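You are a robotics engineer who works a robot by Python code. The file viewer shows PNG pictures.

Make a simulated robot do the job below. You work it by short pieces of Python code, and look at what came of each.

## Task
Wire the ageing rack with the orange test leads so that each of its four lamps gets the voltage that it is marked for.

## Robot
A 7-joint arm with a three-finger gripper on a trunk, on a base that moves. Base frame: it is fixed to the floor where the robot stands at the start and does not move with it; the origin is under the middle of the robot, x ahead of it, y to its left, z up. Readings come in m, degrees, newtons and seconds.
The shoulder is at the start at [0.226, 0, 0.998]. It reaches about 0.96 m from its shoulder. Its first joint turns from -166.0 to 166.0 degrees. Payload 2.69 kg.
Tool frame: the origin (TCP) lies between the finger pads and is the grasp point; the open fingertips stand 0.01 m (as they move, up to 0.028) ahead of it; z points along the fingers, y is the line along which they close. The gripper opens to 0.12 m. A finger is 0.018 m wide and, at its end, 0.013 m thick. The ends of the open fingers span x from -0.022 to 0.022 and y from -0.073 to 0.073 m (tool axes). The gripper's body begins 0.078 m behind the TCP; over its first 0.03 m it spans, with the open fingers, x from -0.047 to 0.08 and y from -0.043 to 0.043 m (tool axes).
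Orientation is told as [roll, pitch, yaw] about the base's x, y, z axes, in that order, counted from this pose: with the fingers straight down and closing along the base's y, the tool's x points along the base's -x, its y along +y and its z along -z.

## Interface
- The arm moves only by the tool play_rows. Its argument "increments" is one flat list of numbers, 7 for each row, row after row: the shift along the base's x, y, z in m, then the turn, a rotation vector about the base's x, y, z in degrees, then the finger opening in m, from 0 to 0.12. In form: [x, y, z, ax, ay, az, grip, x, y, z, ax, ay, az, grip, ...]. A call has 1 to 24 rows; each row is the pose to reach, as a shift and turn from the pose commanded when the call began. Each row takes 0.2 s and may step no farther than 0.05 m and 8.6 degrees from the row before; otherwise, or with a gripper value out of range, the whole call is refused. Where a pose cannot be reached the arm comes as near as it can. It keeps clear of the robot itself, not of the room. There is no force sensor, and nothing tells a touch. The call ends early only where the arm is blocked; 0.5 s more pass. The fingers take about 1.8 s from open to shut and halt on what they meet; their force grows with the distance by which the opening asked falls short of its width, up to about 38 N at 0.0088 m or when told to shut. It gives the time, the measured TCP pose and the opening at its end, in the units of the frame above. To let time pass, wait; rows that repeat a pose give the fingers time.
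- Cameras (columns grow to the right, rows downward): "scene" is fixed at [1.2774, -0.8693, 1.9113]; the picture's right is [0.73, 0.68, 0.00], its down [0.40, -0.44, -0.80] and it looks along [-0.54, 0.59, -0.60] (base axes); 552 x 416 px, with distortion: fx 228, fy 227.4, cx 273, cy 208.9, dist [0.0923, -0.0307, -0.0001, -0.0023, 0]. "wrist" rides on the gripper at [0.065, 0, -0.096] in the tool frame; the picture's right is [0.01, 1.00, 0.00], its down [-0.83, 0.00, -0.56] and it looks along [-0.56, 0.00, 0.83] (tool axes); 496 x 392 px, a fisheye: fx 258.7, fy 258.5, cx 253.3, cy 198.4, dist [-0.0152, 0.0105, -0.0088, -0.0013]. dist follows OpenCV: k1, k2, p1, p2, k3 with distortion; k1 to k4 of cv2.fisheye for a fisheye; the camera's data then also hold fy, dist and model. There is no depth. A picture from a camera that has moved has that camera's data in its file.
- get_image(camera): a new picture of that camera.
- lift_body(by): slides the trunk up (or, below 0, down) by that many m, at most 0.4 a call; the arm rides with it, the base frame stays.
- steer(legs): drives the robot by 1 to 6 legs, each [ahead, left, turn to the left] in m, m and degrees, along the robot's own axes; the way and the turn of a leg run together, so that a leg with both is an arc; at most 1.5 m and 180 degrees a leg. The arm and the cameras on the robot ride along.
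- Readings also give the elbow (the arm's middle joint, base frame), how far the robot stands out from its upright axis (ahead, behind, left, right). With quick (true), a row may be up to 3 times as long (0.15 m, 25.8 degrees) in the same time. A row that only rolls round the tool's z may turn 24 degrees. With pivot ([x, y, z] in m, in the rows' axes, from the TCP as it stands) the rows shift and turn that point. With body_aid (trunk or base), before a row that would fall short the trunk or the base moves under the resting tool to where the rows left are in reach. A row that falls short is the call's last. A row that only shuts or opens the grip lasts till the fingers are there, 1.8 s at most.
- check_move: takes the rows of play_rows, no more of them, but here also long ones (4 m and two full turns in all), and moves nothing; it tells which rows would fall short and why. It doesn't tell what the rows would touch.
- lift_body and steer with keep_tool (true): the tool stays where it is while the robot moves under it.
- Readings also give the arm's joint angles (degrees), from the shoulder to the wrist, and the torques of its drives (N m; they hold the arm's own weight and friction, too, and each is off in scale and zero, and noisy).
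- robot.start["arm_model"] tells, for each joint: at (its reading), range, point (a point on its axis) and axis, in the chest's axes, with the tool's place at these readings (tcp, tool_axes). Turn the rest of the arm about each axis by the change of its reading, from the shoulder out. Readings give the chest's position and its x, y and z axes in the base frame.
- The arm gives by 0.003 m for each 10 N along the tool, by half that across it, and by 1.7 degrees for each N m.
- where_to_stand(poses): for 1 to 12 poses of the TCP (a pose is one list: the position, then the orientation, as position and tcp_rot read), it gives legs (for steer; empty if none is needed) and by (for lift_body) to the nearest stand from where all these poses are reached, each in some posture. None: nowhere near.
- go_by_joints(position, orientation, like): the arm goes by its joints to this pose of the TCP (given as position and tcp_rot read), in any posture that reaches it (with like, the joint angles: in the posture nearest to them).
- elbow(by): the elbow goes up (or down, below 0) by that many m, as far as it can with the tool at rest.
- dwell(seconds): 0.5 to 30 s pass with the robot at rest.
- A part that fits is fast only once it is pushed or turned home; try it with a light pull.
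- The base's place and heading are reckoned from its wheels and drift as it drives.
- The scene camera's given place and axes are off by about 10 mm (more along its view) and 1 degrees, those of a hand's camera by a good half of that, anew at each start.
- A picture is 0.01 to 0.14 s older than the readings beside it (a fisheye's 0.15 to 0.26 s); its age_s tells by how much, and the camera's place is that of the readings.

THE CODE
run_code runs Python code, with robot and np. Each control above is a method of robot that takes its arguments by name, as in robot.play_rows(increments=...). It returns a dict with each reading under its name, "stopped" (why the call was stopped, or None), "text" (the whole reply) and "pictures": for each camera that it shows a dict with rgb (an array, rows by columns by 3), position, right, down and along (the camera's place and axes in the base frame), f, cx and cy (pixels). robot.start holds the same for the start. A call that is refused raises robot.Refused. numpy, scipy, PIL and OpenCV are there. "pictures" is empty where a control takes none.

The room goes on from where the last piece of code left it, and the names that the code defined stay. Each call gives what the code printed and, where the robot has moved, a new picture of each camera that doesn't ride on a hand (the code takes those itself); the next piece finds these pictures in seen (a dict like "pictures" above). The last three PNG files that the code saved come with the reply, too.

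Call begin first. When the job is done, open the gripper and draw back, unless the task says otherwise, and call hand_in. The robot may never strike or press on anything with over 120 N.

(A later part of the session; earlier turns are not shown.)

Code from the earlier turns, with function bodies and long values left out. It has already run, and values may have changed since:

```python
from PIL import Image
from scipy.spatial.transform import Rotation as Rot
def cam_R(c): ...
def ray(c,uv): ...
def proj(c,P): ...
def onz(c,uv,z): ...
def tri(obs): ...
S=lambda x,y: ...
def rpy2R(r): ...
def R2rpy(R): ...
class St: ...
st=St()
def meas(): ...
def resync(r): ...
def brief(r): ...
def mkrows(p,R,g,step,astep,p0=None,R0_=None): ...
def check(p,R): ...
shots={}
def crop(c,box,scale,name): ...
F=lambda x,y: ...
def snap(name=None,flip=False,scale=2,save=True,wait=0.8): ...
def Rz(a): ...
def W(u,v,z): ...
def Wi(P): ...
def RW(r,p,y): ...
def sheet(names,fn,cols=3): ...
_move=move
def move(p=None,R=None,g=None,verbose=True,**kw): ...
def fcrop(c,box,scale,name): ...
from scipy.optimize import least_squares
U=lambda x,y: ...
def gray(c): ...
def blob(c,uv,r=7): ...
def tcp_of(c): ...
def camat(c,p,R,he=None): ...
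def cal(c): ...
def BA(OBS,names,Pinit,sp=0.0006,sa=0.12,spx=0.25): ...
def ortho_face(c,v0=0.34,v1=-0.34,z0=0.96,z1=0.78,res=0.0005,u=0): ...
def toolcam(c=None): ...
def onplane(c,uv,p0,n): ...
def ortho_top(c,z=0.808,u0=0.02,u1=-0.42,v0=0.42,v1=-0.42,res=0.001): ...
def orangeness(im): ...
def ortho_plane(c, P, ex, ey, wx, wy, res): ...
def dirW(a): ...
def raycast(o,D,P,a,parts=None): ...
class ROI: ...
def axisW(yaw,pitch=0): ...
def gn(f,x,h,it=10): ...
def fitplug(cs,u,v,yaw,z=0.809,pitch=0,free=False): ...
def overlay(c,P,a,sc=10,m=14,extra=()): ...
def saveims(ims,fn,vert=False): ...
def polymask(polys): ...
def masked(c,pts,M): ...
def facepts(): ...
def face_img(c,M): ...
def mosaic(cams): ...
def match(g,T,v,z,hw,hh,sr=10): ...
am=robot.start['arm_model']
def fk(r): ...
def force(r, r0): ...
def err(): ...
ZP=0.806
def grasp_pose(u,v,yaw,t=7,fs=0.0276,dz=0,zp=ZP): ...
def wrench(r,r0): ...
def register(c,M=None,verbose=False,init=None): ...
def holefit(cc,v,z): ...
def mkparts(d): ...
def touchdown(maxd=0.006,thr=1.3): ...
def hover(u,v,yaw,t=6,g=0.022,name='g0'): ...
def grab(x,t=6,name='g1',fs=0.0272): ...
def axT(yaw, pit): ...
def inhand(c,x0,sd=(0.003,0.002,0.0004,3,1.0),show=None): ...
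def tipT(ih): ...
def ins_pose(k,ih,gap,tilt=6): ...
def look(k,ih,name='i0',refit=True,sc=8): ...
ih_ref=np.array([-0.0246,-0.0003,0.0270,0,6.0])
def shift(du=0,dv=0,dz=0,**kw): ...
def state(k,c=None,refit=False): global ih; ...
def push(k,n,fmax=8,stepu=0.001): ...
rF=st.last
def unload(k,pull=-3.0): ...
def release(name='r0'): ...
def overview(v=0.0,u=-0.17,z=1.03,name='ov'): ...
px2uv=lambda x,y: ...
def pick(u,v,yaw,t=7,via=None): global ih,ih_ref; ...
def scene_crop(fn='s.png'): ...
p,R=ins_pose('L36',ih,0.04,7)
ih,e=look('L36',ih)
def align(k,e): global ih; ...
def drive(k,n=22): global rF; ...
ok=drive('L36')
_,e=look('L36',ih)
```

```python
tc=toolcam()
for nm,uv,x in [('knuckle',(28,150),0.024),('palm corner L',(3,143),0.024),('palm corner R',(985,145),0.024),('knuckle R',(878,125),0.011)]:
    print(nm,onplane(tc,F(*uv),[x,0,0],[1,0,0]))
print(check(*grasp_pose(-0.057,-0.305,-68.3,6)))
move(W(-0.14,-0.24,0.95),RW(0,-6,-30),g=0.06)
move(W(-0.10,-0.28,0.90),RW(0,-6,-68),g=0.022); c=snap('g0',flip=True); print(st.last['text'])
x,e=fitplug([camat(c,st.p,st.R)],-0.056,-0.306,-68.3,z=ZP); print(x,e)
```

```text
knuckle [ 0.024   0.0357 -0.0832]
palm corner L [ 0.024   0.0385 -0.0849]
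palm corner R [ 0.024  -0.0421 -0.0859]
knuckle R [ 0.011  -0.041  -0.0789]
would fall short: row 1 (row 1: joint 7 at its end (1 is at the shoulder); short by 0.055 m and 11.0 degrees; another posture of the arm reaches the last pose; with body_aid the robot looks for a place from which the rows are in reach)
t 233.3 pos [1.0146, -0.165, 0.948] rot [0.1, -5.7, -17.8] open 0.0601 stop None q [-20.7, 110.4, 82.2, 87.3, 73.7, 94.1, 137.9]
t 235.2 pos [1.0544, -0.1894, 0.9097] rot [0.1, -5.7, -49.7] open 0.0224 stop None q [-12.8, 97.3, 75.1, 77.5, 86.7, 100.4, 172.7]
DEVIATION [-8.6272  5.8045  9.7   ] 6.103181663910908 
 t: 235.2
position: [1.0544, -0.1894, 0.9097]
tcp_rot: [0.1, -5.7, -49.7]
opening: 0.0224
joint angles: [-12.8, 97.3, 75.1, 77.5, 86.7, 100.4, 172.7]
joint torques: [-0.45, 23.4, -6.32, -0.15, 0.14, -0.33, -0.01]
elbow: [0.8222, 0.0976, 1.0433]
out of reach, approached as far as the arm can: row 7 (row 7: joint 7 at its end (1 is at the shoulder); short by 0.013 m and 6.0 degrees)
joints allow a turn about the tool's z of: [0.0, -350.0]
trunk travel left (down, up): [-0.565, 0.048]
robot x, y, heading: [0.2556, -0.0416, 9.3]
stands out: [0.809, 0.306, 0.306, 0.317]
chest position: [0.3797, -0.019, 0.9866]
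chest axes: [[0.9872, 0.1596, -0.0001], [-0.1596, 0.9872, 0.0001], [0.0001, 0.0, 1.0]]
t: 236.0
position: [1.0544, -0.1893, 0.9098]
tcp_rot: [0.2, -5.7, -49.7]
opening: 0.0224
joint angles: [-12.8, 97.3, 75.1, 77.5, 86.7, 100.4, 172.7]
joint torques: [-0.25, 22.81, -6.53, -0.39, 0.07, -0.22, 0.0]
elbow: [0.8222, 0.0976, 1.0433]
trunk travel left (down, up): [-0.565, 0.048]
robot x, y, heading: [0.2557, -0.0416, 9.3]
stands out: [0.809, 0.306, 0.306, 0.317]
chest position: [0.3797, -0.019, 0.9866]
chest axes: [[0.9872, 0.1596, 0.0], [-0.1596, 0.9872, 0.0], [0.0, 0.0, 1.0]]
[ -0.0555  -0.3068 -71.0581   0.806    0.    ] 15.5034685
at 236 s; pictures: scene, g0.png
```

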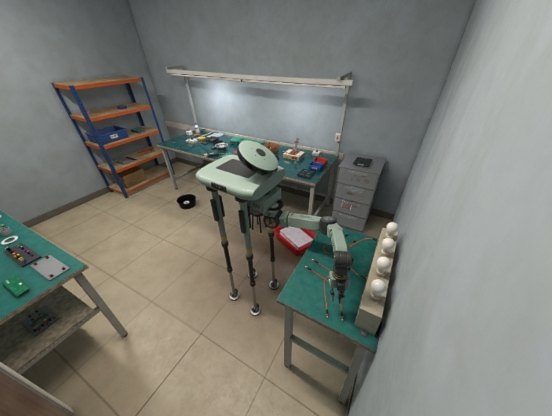

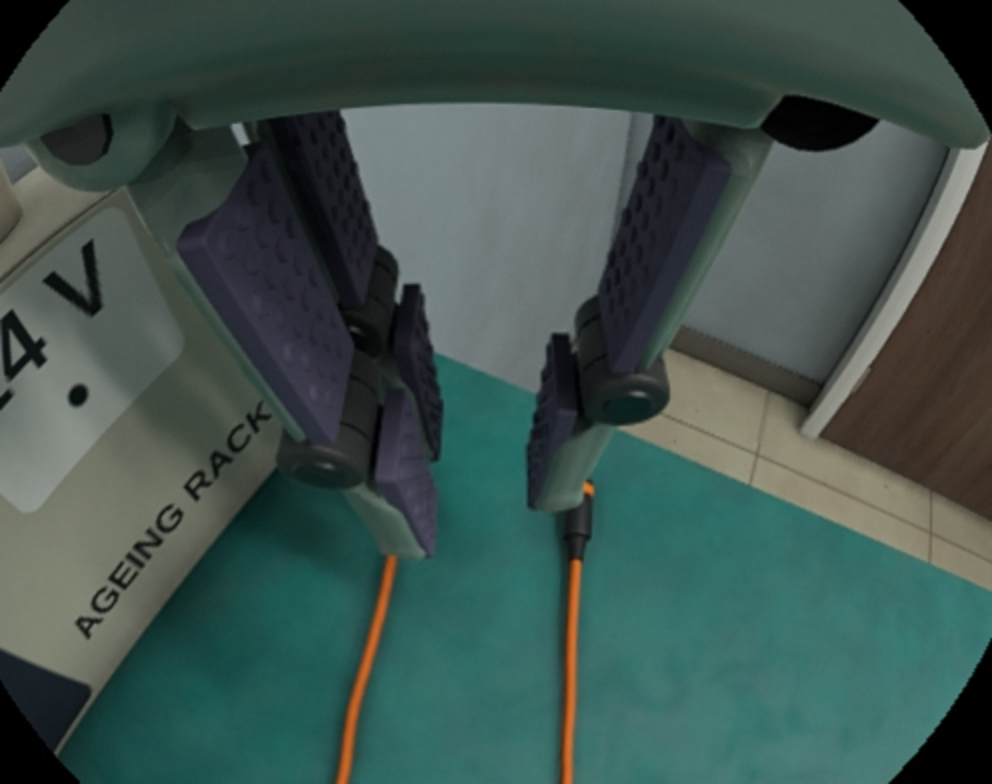

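```python
resync(st.last)
def fkq(qd,cp,C):
    q=np.radians(np.array(qd)-am['at']); R=np.eye(3); t=np.zeros(3); el=None
    for i in range(7):
        a=np.array(am['axis'][i]); a=a/np.linalg.norm(a); p=np.array(am['point'][i])
        if i==3: el=C@(R@p+t)+cp
        Ri=Rot.from_rotvec(a*q[i]).as_matrix(); t=R@(p-Ri@p)+t; R=R@Ri
    return C@(R@np.array(am['tcp'])+t)+cp,C@R@np.array(am['tool_axes']).T,el
def ik(p,R,q0,ez,dzc=0):
    cp=np.array(st.last['chest position'])+[0,0,dzc]; C=np.array(st.last['chest axes']).T
    def f(q):
        pp,RR,el=fkq(q,cp,C); return np.r_[(pp-p)*1000,Rot.from_matrix(RR@R.T).as_rotvec(degrees=True)*5,(el[2]-ez)*100]
    s=least_squares(f,q0); return np.round(s.x,0),np.round(s.cost,2),np.round(fkq(s.x,cp,C)[2],3)
p,R=grasp_pose(-0.056,-0.306,-68.3,6)
for dzc in (0,0.045,-0.1):
  q=st.last['joint angles']
  for ez in [1.1,1.05,1.0,0.95,0.9]:
    o=ik(p,R,q,ez+dzc,dzc); print(dzc,ez,*o)
```

```text
0 1.1 [ -9. 110. 107.  70.  64.  76. 189.] 0.0 [0.814 0.071 1.1  ]
0 1.05 [-11. 100.  93.  70.  79.  85. 186.] 0.0 [0.824 0.084 1.05 ]
0 1.0 [-10.  91.  79.  70.  92.  94. 186.] 0.0 [0.83  0.083 1.   ]
0 0.95 [ -7.  82.  65.  70. 106. 104. 187.] 0.0 [0.831 0.067 0.95 ]
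0 0.9 [ -0.  72.  47.  70. 125. 114. 192.] 0.0 [0.828 0.03  0.9  ]
0.045 1.1 [ -7. 111. 116.  71.  60.  68. 191.] 0.0 [0.816 0.062 1.145]
0.045 1.05 [-10. 101. 101.  71.  75.  78. 187.] 0.0 [0.824 0.083 1.095]
0.045 1.0 [-11.  92.  88.  71.  88.  87. 185.] 0.0 [0.828 0.089 1.045]
0.045 0.95 [-10.  83.  74.  71. 102.  96. 186.] 0.0 [0.828 0.08  0.995]
0.045 0.9 [ -5.  73.  59.  71. 117. 106. 189.] 0.0 [0.825 0.056 0.945]
-0.1 1.1 [ -8. 108.  90.  63.  73.  93. 189.] 0.0 [0.815 0.067 1.   ]
-0.1 1.05 [ -7.  99.  74.  63.  89. 102. 188.] 0.0 [0.828 0.063 0.95 ]
-0.1 1.0 [ -3.  89.  57.  63. 106. 113. 189.] 0.0 [0.837 0.042 0.9  ]
-0.1 0.95 [  7.  80.  34.  63. 132. 124. 197.] 0.0 [ 0.838 -0.008  0.85 ]
-0.1 0.9 [ 24.  74.  -0.  63. 175. 133. 217.] 2.55 [ 0.822 -0.097  0.822]
at 236 s; pictures: none, as the robot has not moved
```

```python
def resync_avg(n=6):
    ps=[];rs=[]
    for i in range(n):
        shift(0,0,0.003*(1 if i%2==0 else -1)); st.last=robot.dwell(seconds=0.5); mp,mR=meas()
        ps.append(mp-st.p); rs.append(Rot.from_matrix(st.R.T@mR).as_rotvec())
    print(np.mean(ps,0)*1000,np.degrees(np.mean(rs,0))); st.p=st.p+np.mean(ps,0); st.R=st.R@Rot.from_rotvec(np.mean(rs,0)).as_matrix()
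move(W(-0.17,-0.18,0.96),RW(0,-6,0)); resync_avg()
move(W(-0.25,-0.08,0.95),RW(0,-6,85))
print(check(*grasp_pose(-0.313,-0.0275,163.8,6)))
move(W(-0.27,-0.04,0.92),RW(0,-6,160))
pick(-0.313,-0.0275,163.8,t=6)
```

```text
t 238.5 pos [0.9732, -0.115, 0.9609] rot [-0.1, -6.5, 12.4] open 0.0224 stop None q [-28.6, 105.8, 73.0, 98.3, 77.9, 102.1, 103.9]
[ 1.4797 -2.1206 -0.5833] [-0.0092 -0.4    -0.0843]
t 248.1 pos [0.8758, -0.0311, 0.9492] rot [-0.2, -5.7, 97.4] open 0.0224 stop None q [-48.0, 115.2, 73.8, 115.1, 62.7, 98.1, 20.5]
every row is in reach
t 251.1 pos [0.8452, 0.004, 0.9194] rot [-0.1, -5.8, 172.6] open 0.0224 stop None q [-56.7, 112.5, 75.9, 119.5, 59.2, 94.3, -49.3]
plug [ -0.3115  -0.0269 165.4824   0.806    0.    ] 12.598974
touch after 0.0035 [ 0.1 -0.2 -2.9] z 0.8294517173668318
opening 0.0117
ref [-0.0246 -0.0004  0.0264  0.      6.    ]
inhand [-25.14  -0.43  26.37] [-0.24  4.53] tip [-34.32  -0.47  27.1 ] e 0.24
0.0117
inhand [-25.02  -0.42  26.31] [-0.51  5.17] tip [-34.18  -0.5   27.14] e 0.23
at 264 s; pictures: scene, g1.png, g2.png, z1.png
```

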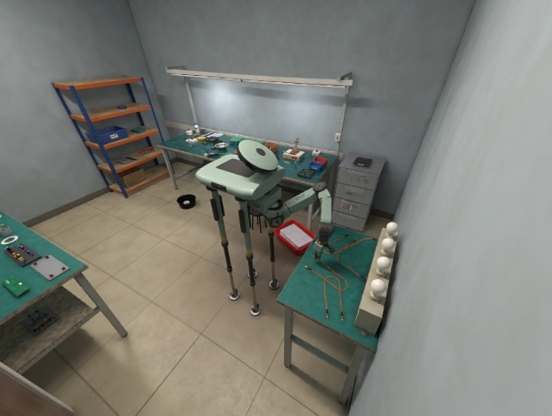

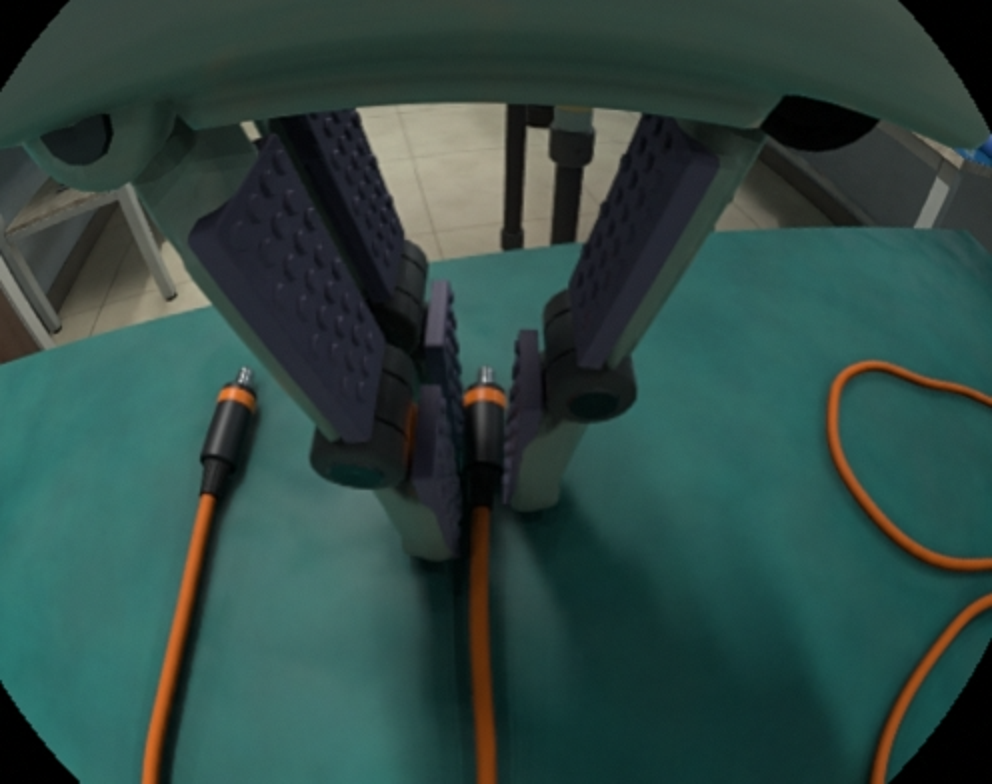

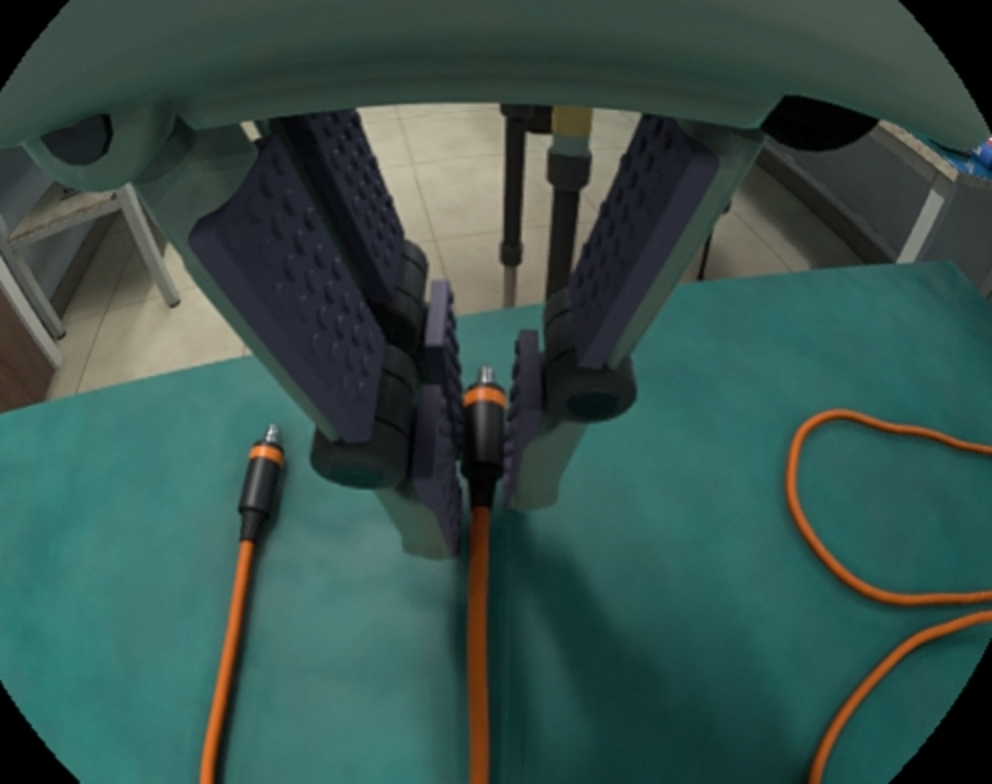

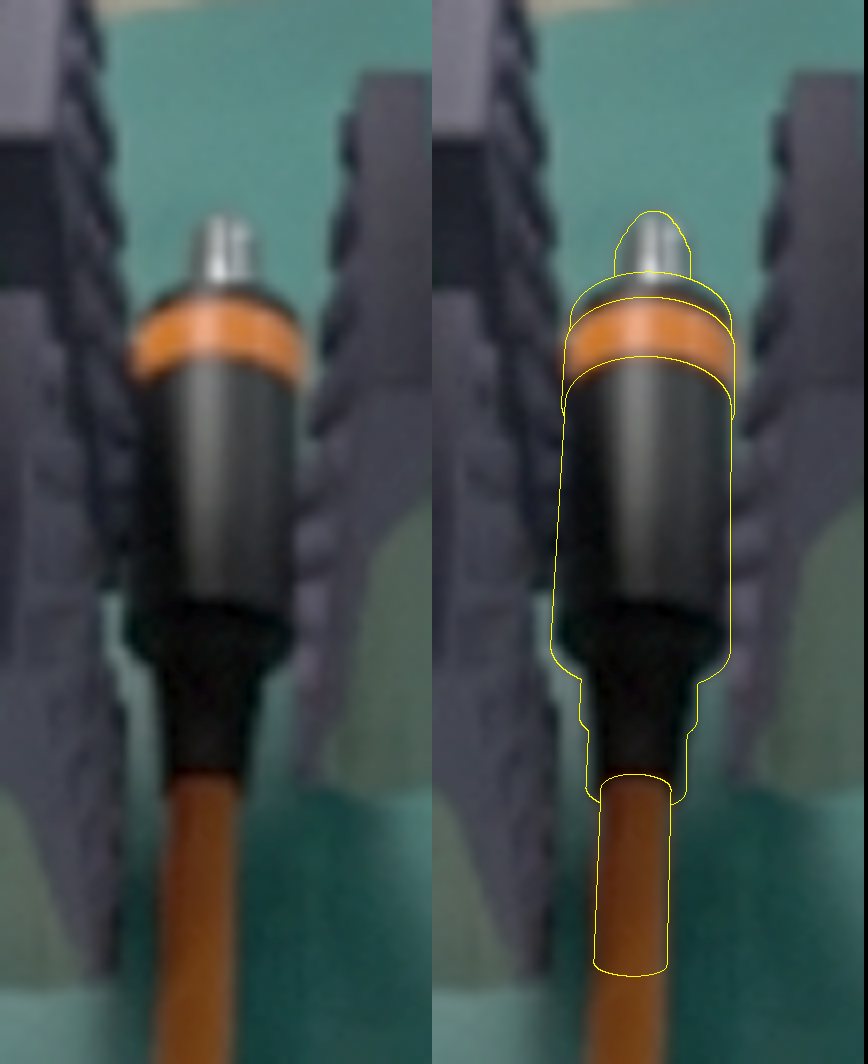

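```python
ih_ref[2]=0.0272; ih=inhand(shots['g2'],ih_ref)
move(W(-0.26,0.04,0.88),RW(0,-6,115),step=0.012,astep=4,verbose=False)
move(W(-0.19,0.075,0.885),RW(0,-6,60),step=0.012,astep=4,verbose=False)
move(W(-0.11,0.045,0.875),RW(0,-6,10),step=0.012,astep=4,verbose=False)
p,R=ins_pose('S24',ih,0.04); move(p+[0,0,0.008],R,step=0.012,astep=4,verbose=False)
move(*ins_pose('S24',ih,0.015),step=0.01)
ih,e=look('S24',ih); scene_crop()
```

```text
inhand [-25.6   -0.38  27.07] [-0.46  4.44] tip [-34.77  -0.46  27.79] e 0.23
t 275.7 pos [1.0417, 0.1208, 0.8553] rot [0.1, -5.9, 13.1] open 0.0117 stop None q [-48.2, 97.7, 82.6, 89.1, 86.6, 93.4, 134.7]
reg n 33 rms 0.16 tcp [-53.68  32.36 855.88] -cmd [-1.2   0.21 -0.42] [-0.03  0.15  0.33] -read [ 0.08 -1.07  0.14]
inhand [-25.29  -0.45  26.99] [-0.34  4.75] tip [-34.46  -0.51  27.75] e 0.24
tip-socket mm [-16.57   0.35  -0.51] yaw 0.4 pitch 1.1
at 276 s; pictures: scene, i0.png, z1.png, s.png
```

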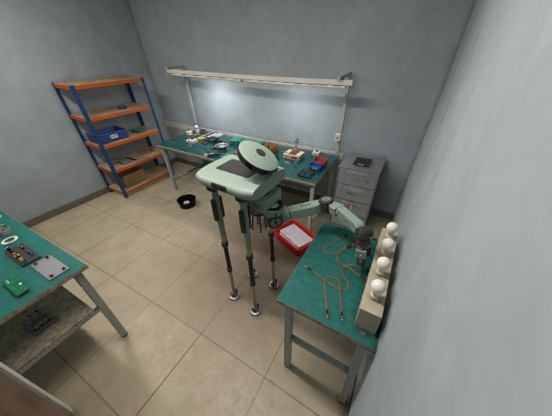

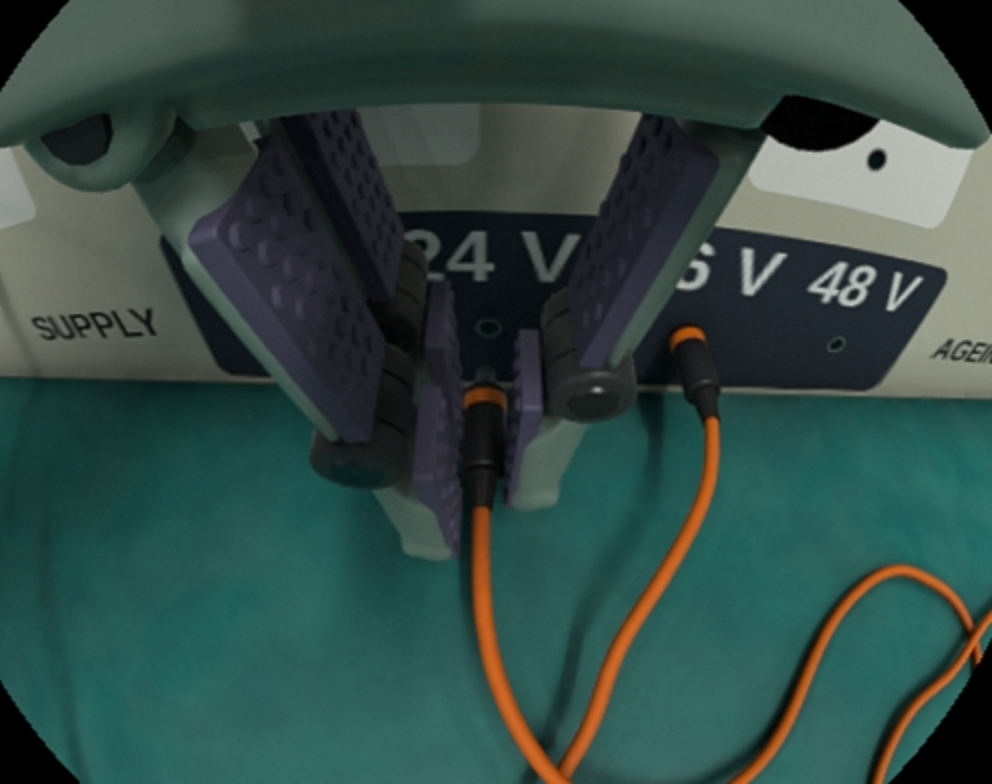

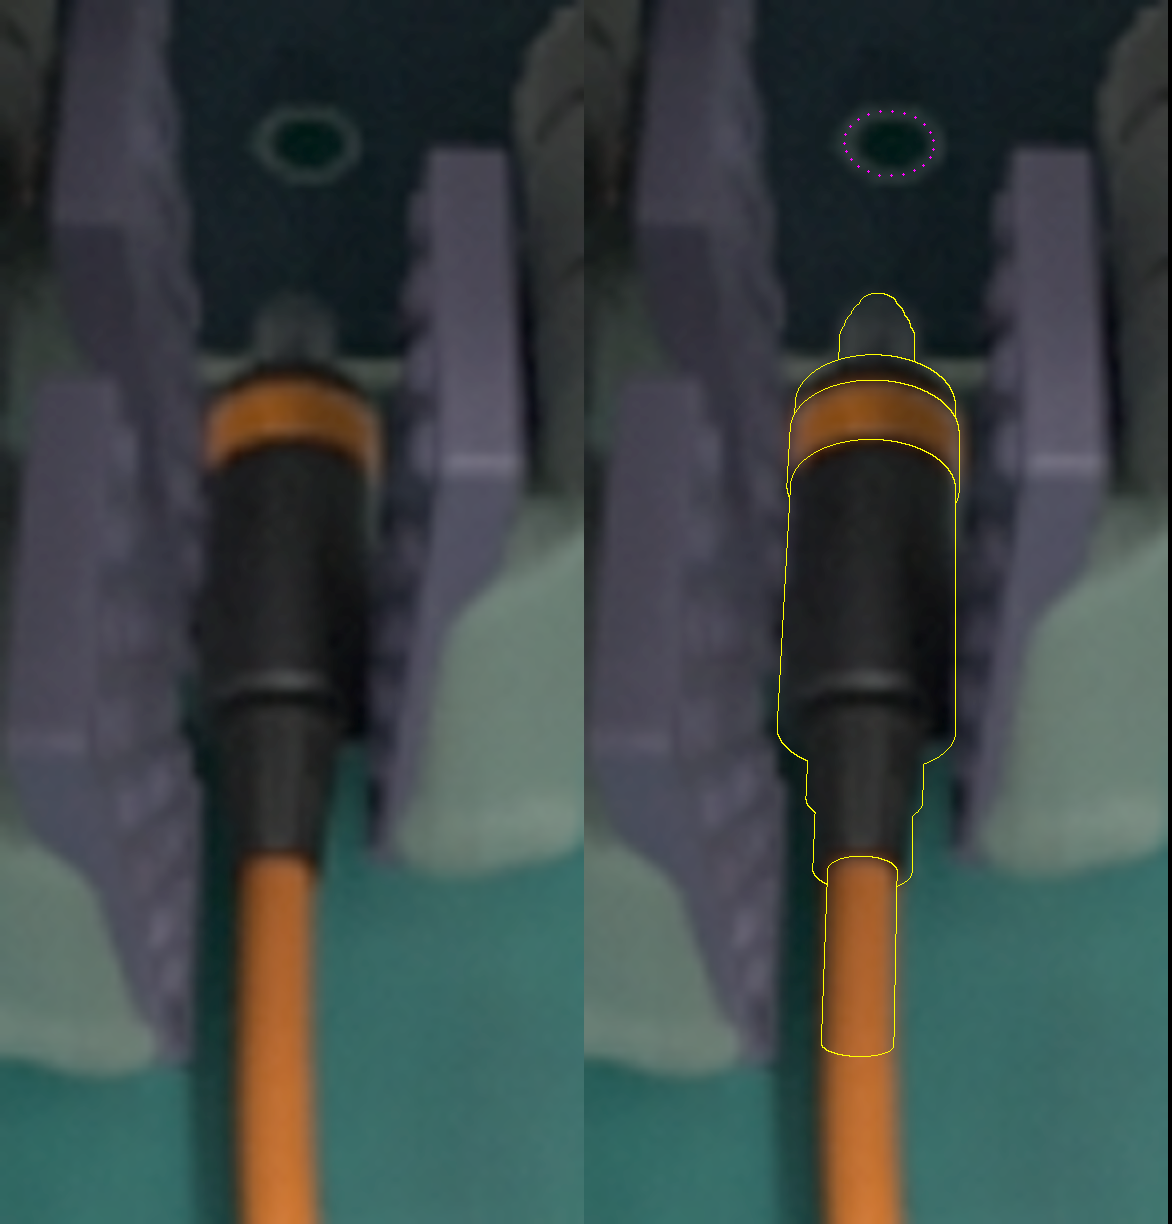

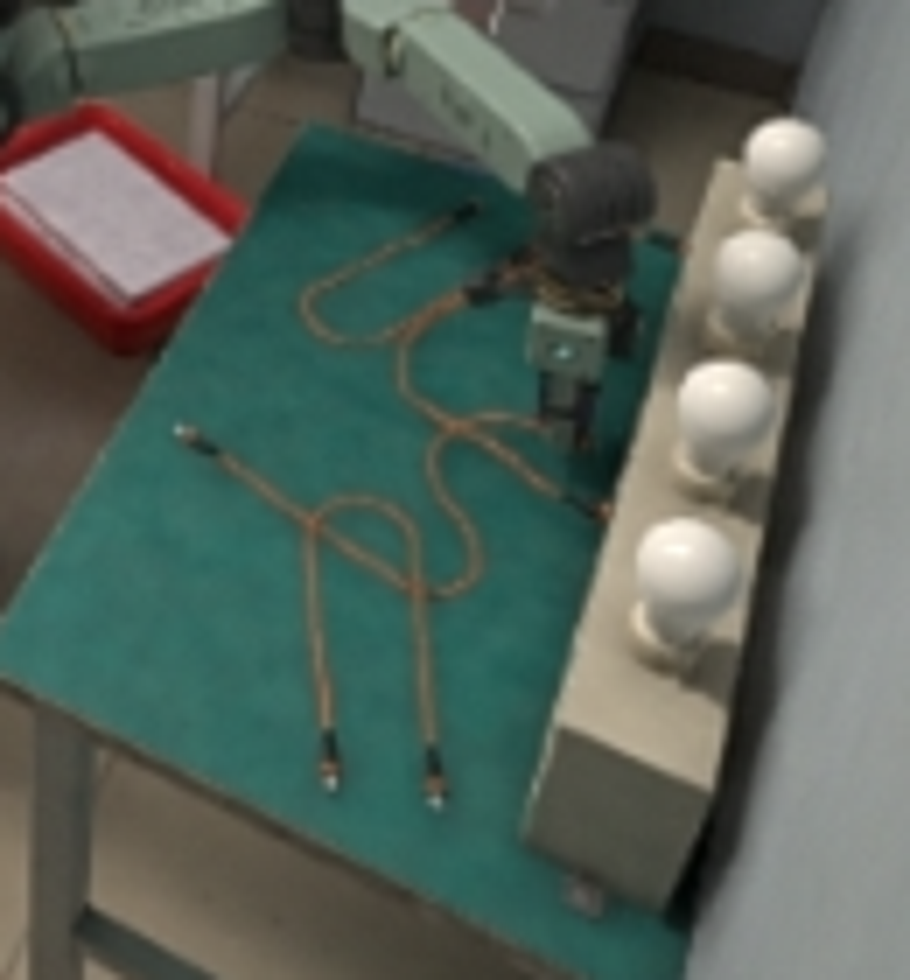

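```python
def align(k,e):
    global ih
    shift(-e[0]-0.003,-e[1],-e[2])
    for i in range(2):
        ih,e=look(k,ih)
        if np.hypot(e[1],e[2])<0.0004: break
        shift(-e[0]-0.0025,-0.7*e[1],-0.7*e[2])
    return e
e=align('S24',e); ok=drive('S24'); print(ok)
_,e=look('S24',ih)
```

```text
reg n 30 rms 0.12 tcp [-39.08  32.01 856.13] -cmd [-0.17  0.21 -0.68] [-0.09  0.04  0.28] -read [0.13 0.17 0.06]
inhand [-25.43  -0.49  27.2 ] [-0.45  4.64] tip [-34.6   -0.56  27.95] e 0.24
tip-socket mm [-1.77 -0.1  -0.37] yaw 0.3 pitch 1.3
0 tip [-0.9   0.45 -0.39] F [-0.2  0.1  0.4] 0.0117
1 tip [-0.37 -0.47 -0.45] F [-0.3  0.1  0.5] 0.0117
2 tip [ 0.21 -0.27  0.03] F [-0.4  0.1  0.2] 0.0117
3 tip [0.71 0.01 0.05] F [ 3. -1.  0.] 0.0117
4 tip [0.85 0.03 0.06] F [ 4.3 -1.   0. ] 0.0117
5 tip [2.   0.08 0.13] F [ 5.9 -1.6  0.3] 0.0117
6 tip [2.89 0.12 0.24] F [ 7.  -1.8 -0.2] 0.0117
7 tip [3.52 0.11 0.31] F [ 7.1 -1.8 -0.3] 0.0117
8 tip [4.09 0.12 0.38] F [ 7.7 -1.9 -0. ] 0.0117
9 tip [4.62 0.16 0.43] F [ 8.4 -1.8 -0.9] 0.0117
10 tip [5.51 0.13 0.55] F [ 9.4 -2.5 -1.5] 0.0117
11 tip [5.68 0.14 0.58] F [11.4 -1.9 -1.3] 0.0117
12 tip [5.96 0.16 0.59] F [13.7 -3.2 -1.3] 0.0117
13 tip [6.74 0.16 0.68] F [13.  -2.3 -1.2] 0.0117
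DEVIATION [-5.9174 -0.7378  0.6878] 0.5615997971926725 
 t: 292.1
position: [1.0655, 0.1249, 0.8575]
tcp_rot: [-0.1, -5.8, 13.2]
opening: 0.0117
joint angles: [-44.8, 97.8, 83.2, 82.4, 86.9, 93.4, 138.0]
joint torques: [0.95, 22.43, -7.66, -2.05, 1.53, -3.96, 0.08]
elbow: [0.7187, 0.2649, 1.0339]
joints allow a turn about the tool's z of: [30.0, -310.0]
trunk travel left (down, up): [-0.565, 0.048]
robot x, y, heading: [0.2556, -0.0416, 9.3]
stands out: [0.865, 0.306, 0.306, 0.306]
chest position: [0.3798, -0.0195, 0.9851]
chest axes: [[0.9872, 0.1596, 0.0011], [-0.1596, 0.9872, -0.0001], [-0.0011, -0.0001, 1.0]]
14 tip [8.33 0.13 0.81] F [13.8 -2.7 -1.6] 0.0117
DEVIATION [-5.9947 -0.9494  0.1878] 0.5615997971926725 
 t: 293.1
position: [1.0664, 0.1249, 0.857]
tcp_rot: [-0.1, -5.8, 13.2]
opening: 0.0117
joint angles: [-44.7, 97.8, 83.3, 82.1, 86.9, 93.4, 138.1]
joint torques: [1.27, 23.04, -7.62, -2.16, 1.69, -4.24, 0.05]
elbow: [0.7187, 0.2649, 1.0339]
joints allow a turn about the tool's z of: [30.0, -310.0]
trunk travel left (down, up): [-0.565, 0.048]
robot x, y, heading: [0.2556, -0.0416, 9.3]
stands out: [0.866, 0.306, 0.306, 0.306]
chest position: [0.3798, -0.0195, 0.9851]
chest axes: [[0.9872, 0.1596, 0.0011], [-0.1596, 0.9872, -0.0001], [-0.0011, -0.0001, 1.0]]
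15 tip [9.31 0.13 0.91] F [14.7 -3.1 -1.3] 0.0117
16 tip [9.94 0.14 0.99] F [14.9 -2.8 -1.2] 0.0117
17 tip [9.96 0.14 0.99] F [17.  -2.7 -1.2] 0.0117
DEVIATION [-6.5268  0.5159  0.8878] 0.515732594844085 
 t: 295.8
position: [1.0688, 0.127, 0.8577]
tcp_rot: [0.0, -5.6, 13.0]
opening: 0.0117
joint angles: [-44.4, 97.8, 83.3, 81.6, 86.8, 93.6, 138.4]
joint torques: [1.88, 23.91, -7.88, -3.43, 2.6, -5.75, 0.1]
elbow: [0.7176, 0.2625, 1.0395]
joints allow a turn about the tool's z of: [30.0, -310.0]
trunk travel left (down, up): [-0.565, 0.048]
robot x, y, heading: [0.2556, -0.0416, 9.3]
stands out: [0.868, 0.306, 0.306, 0.306]
chest position: [0.3795, -0.0195, 0.9851]
chest axes: [[0.9872, 0.1596, 0.0015], [-0.1596, 0.9872, -0.0001], [-0.0015, -0.0001, 1.0]]
18 tip [9.99 0.14 0.99] F [21.7 -3.6 -1.3] 0.0117
True
reg n 27 rms 0.1 tcp [-27.11  32.23 857.83] -cmd [-7.19  0.42  1.02] [-0.11  0.55  0.34] -read [-0.53 -0.82  0.07]
inhand [-25.12  -0.61  28.13] [-1.06  7.81] tip [-34.24  -0.78  29.38] e 0.28
tip-socket mm [ 9.77 -0.09 -0.47] yaw -0.3 pitch -2.4
at 297 s; pictures: scene, i0.png, z1.png
```

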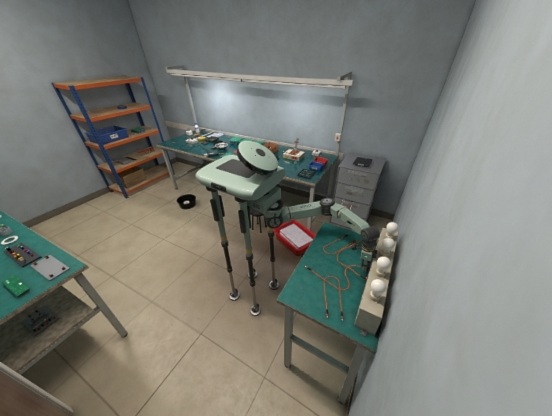

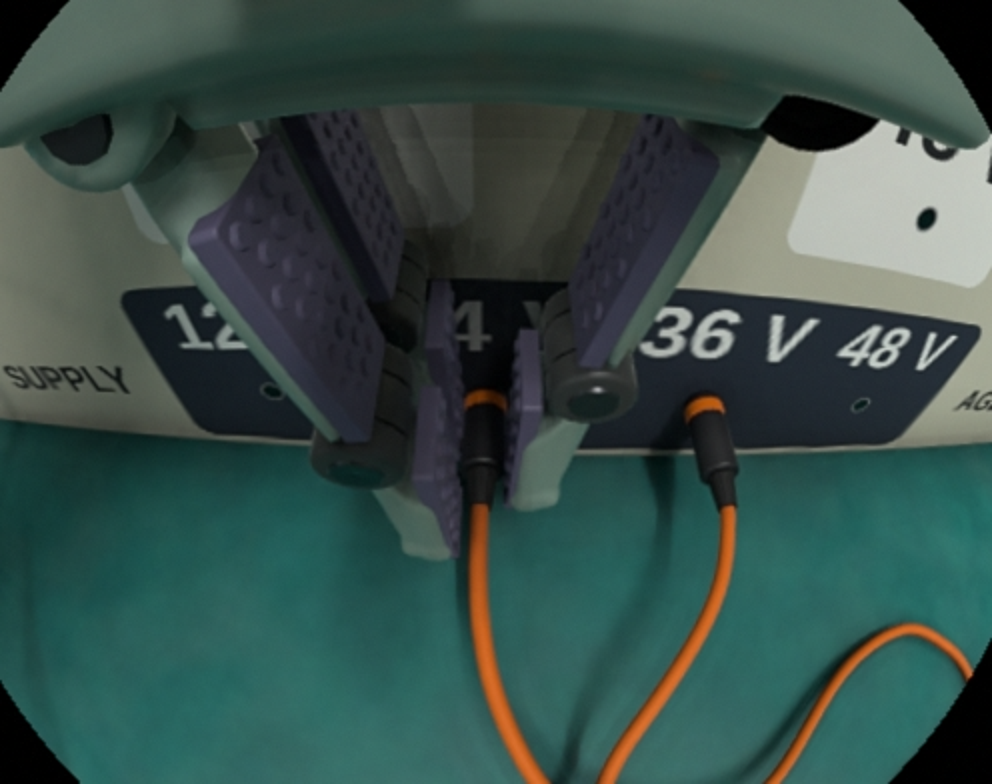

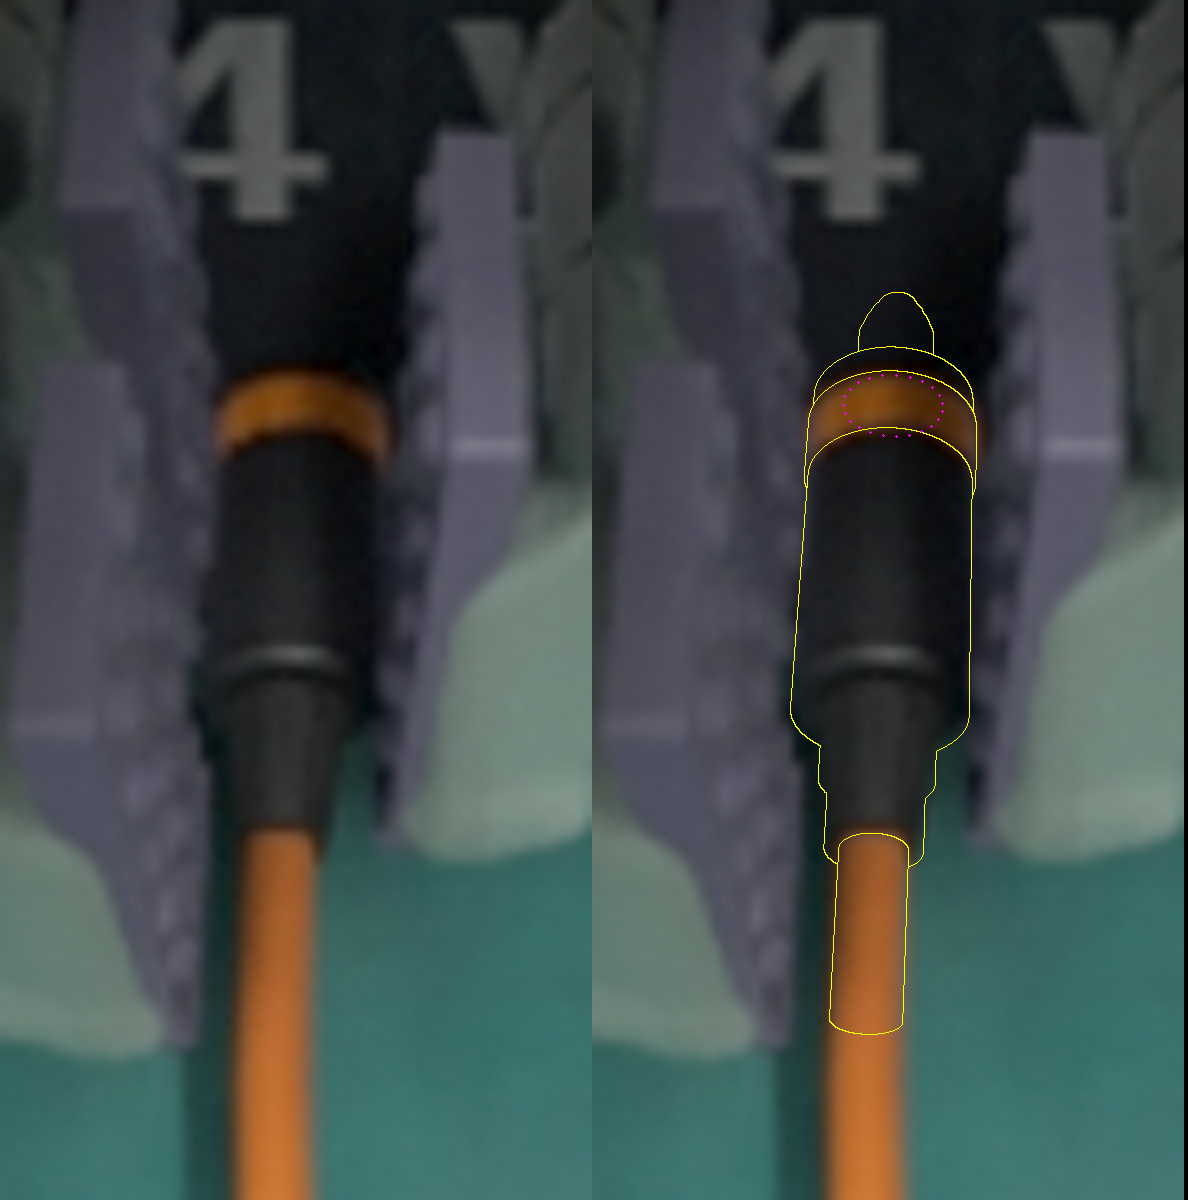

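```python
def move(p=None,R=None,g=None,verbose=True,**kw):
    r=_move(p,R,g,verbose=verbose,**kw)
    mp,mR=meas(); e=np.linalg.norm(mp-st.p); a=np.linalg.norm(Rot.from_matrix(mR@st.R.T).as_rotvec(degrees=True))
    if 'short' in r['text']:
        print(r['text']); resync(r); raise RuntimeError('fell short')
    if e>0.010 or a>2: print('DEVIATION',(mp-st.p)*1000,a)
    return r
unload('S24'); c=release(); c=overview(v=0.17,u=-0.17)
move(W(-0.20,0.27,0.95),RW(0,-6,10),g=0.12); c=snap('k1',flip=True)
```

```text
back 0 tip [9.99 0.15 1.  ] F [21.5 -3.5 -1.2]
back 1 tip [9.99 0.14 1.  ] F [14.5 -3.1 -1.4]
back 2 tip [9.99 0.14 1.  ] F [14.2 -3.  -1.3]
back 3 tip [9.99 0.14 0.99] F [ 9.6 -2.3 -1.4]
back 4 tip [9.99 0.14 1.  ] F [ 9.4 -2.4 -1.2]
back 5 tip [9.99 0.14 0.99] F [ 6.7 -2.8 -1.3]
back 6 tip [10.    0.14  0.98] F [ 2.2 -2.1 -1.2]
back 7 tip [9.98 0.14 0.98] F [ 1.9 -2.1 -1.3]
back 8 tip [9.96 0.14 1.  ] F [-1.9 -1.7 -1.3]
back 9 tip [9.95 0.13 1.  ] F [-2.  -1.5 -0.9]
back 10 tip [9.92 0.14 1.01] F [-6.4 -0.3 -1.4]
rest tip [9.94 0.15 0.98] F [-1.2 -0.7 -1.1]
t 316.2 pos [0.8504, 0.3225, 0.9496] rot [-0.5, -5.9, 22.5] open 0.1196 stop None q [-86.2, 103.3, 71.6, 101.7, 75.6, 99.4, 147.4]
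at 317 s; pictures: scene, ov.png, top.png, k1.png
```

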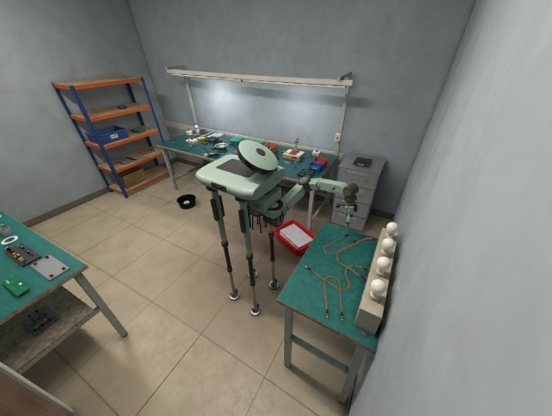

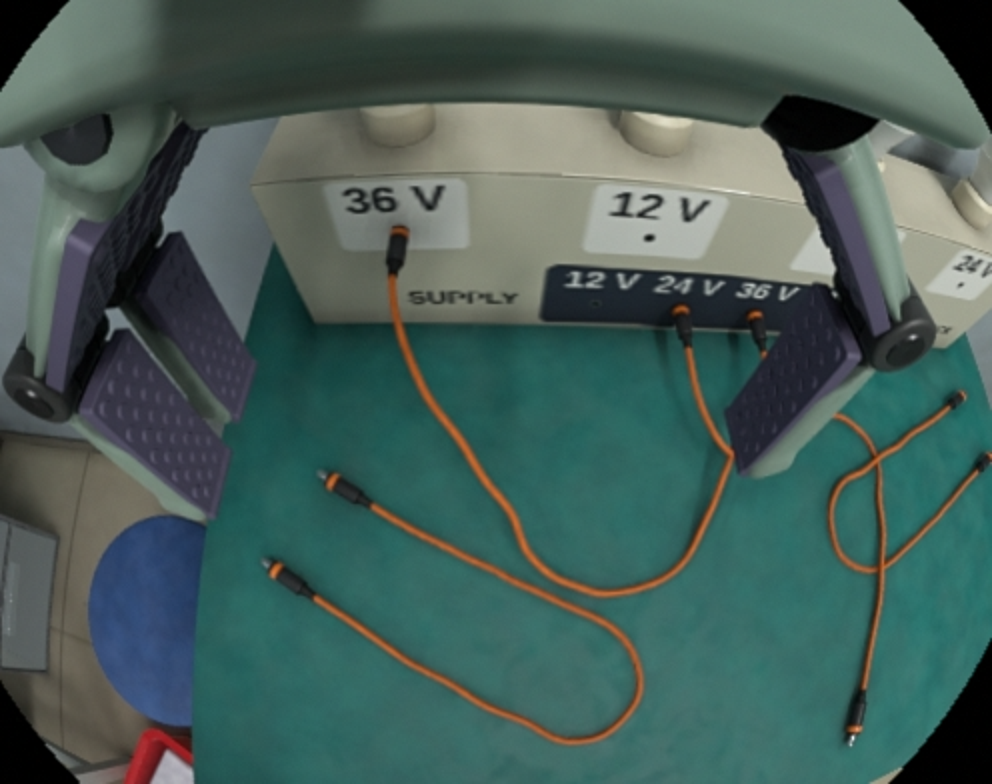

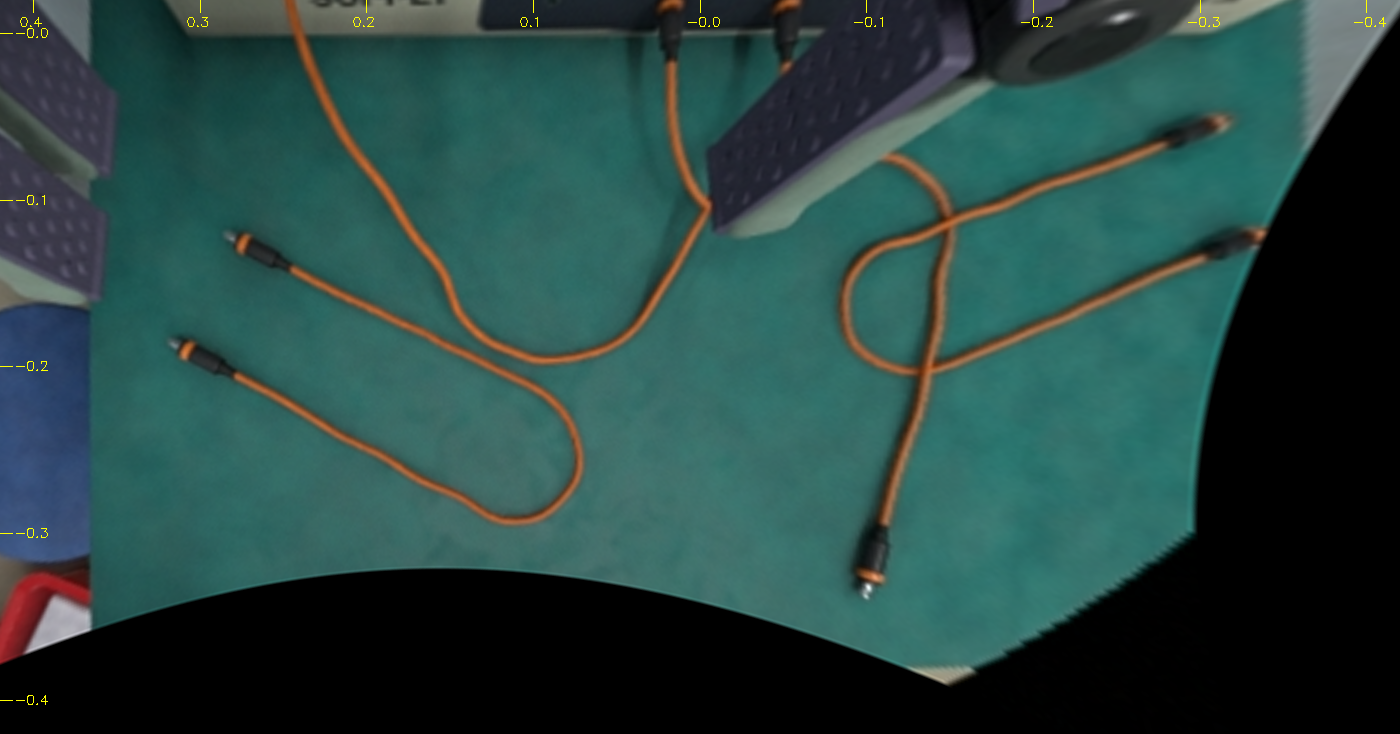

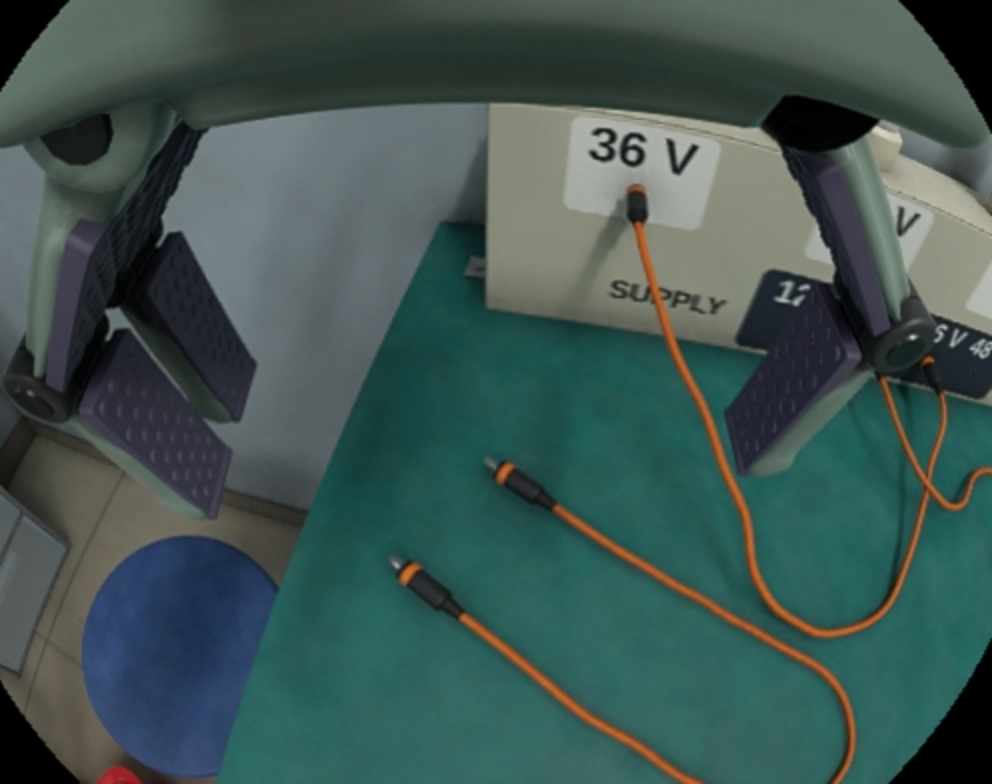

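```python
x,e=fitplug([cal(shots['k1'])],-0.1245,0.277,62,z=ZP); print(x,e)
move(W(-0.16,0.26,0.93),RW(0,-6,62),g=0.022)
pick(*x[:3],t=6)
```

```text
[-0.1239  0.277  61.8151  0.806   0.    ] 6.9273047
t 319.2 pos [0.8892, 0.321, 0.9284] rot [-0.3, -5.7, 74.7] open 0.0221 stop None q [-78.5, 108.3, 80.4, 96.2, 76.3, 96.5, 94.7]
plug [-0.124   0.2763 61.4897  0.806   0.    ] 7.709725
touch after 0.0035 [-1.2  0.7 -2.7] z 0.8294517173668318
opening 0.0114
ref [-0.0246 -0.0004  0.0264  0.      6.    ]
inhand [-25.61  -0.63  26.47] [-1.25  4.59] tip [-34.78  -0.83  27.2 ] e 0.18
0.0114
inhand [-25.59  -0.79  26.37] [-1.11  4.41] tip [-34.76  -0.97  27.07] e 0.23
at 332 s; pictures: scene, g1.png, g2.png, z1.png
```

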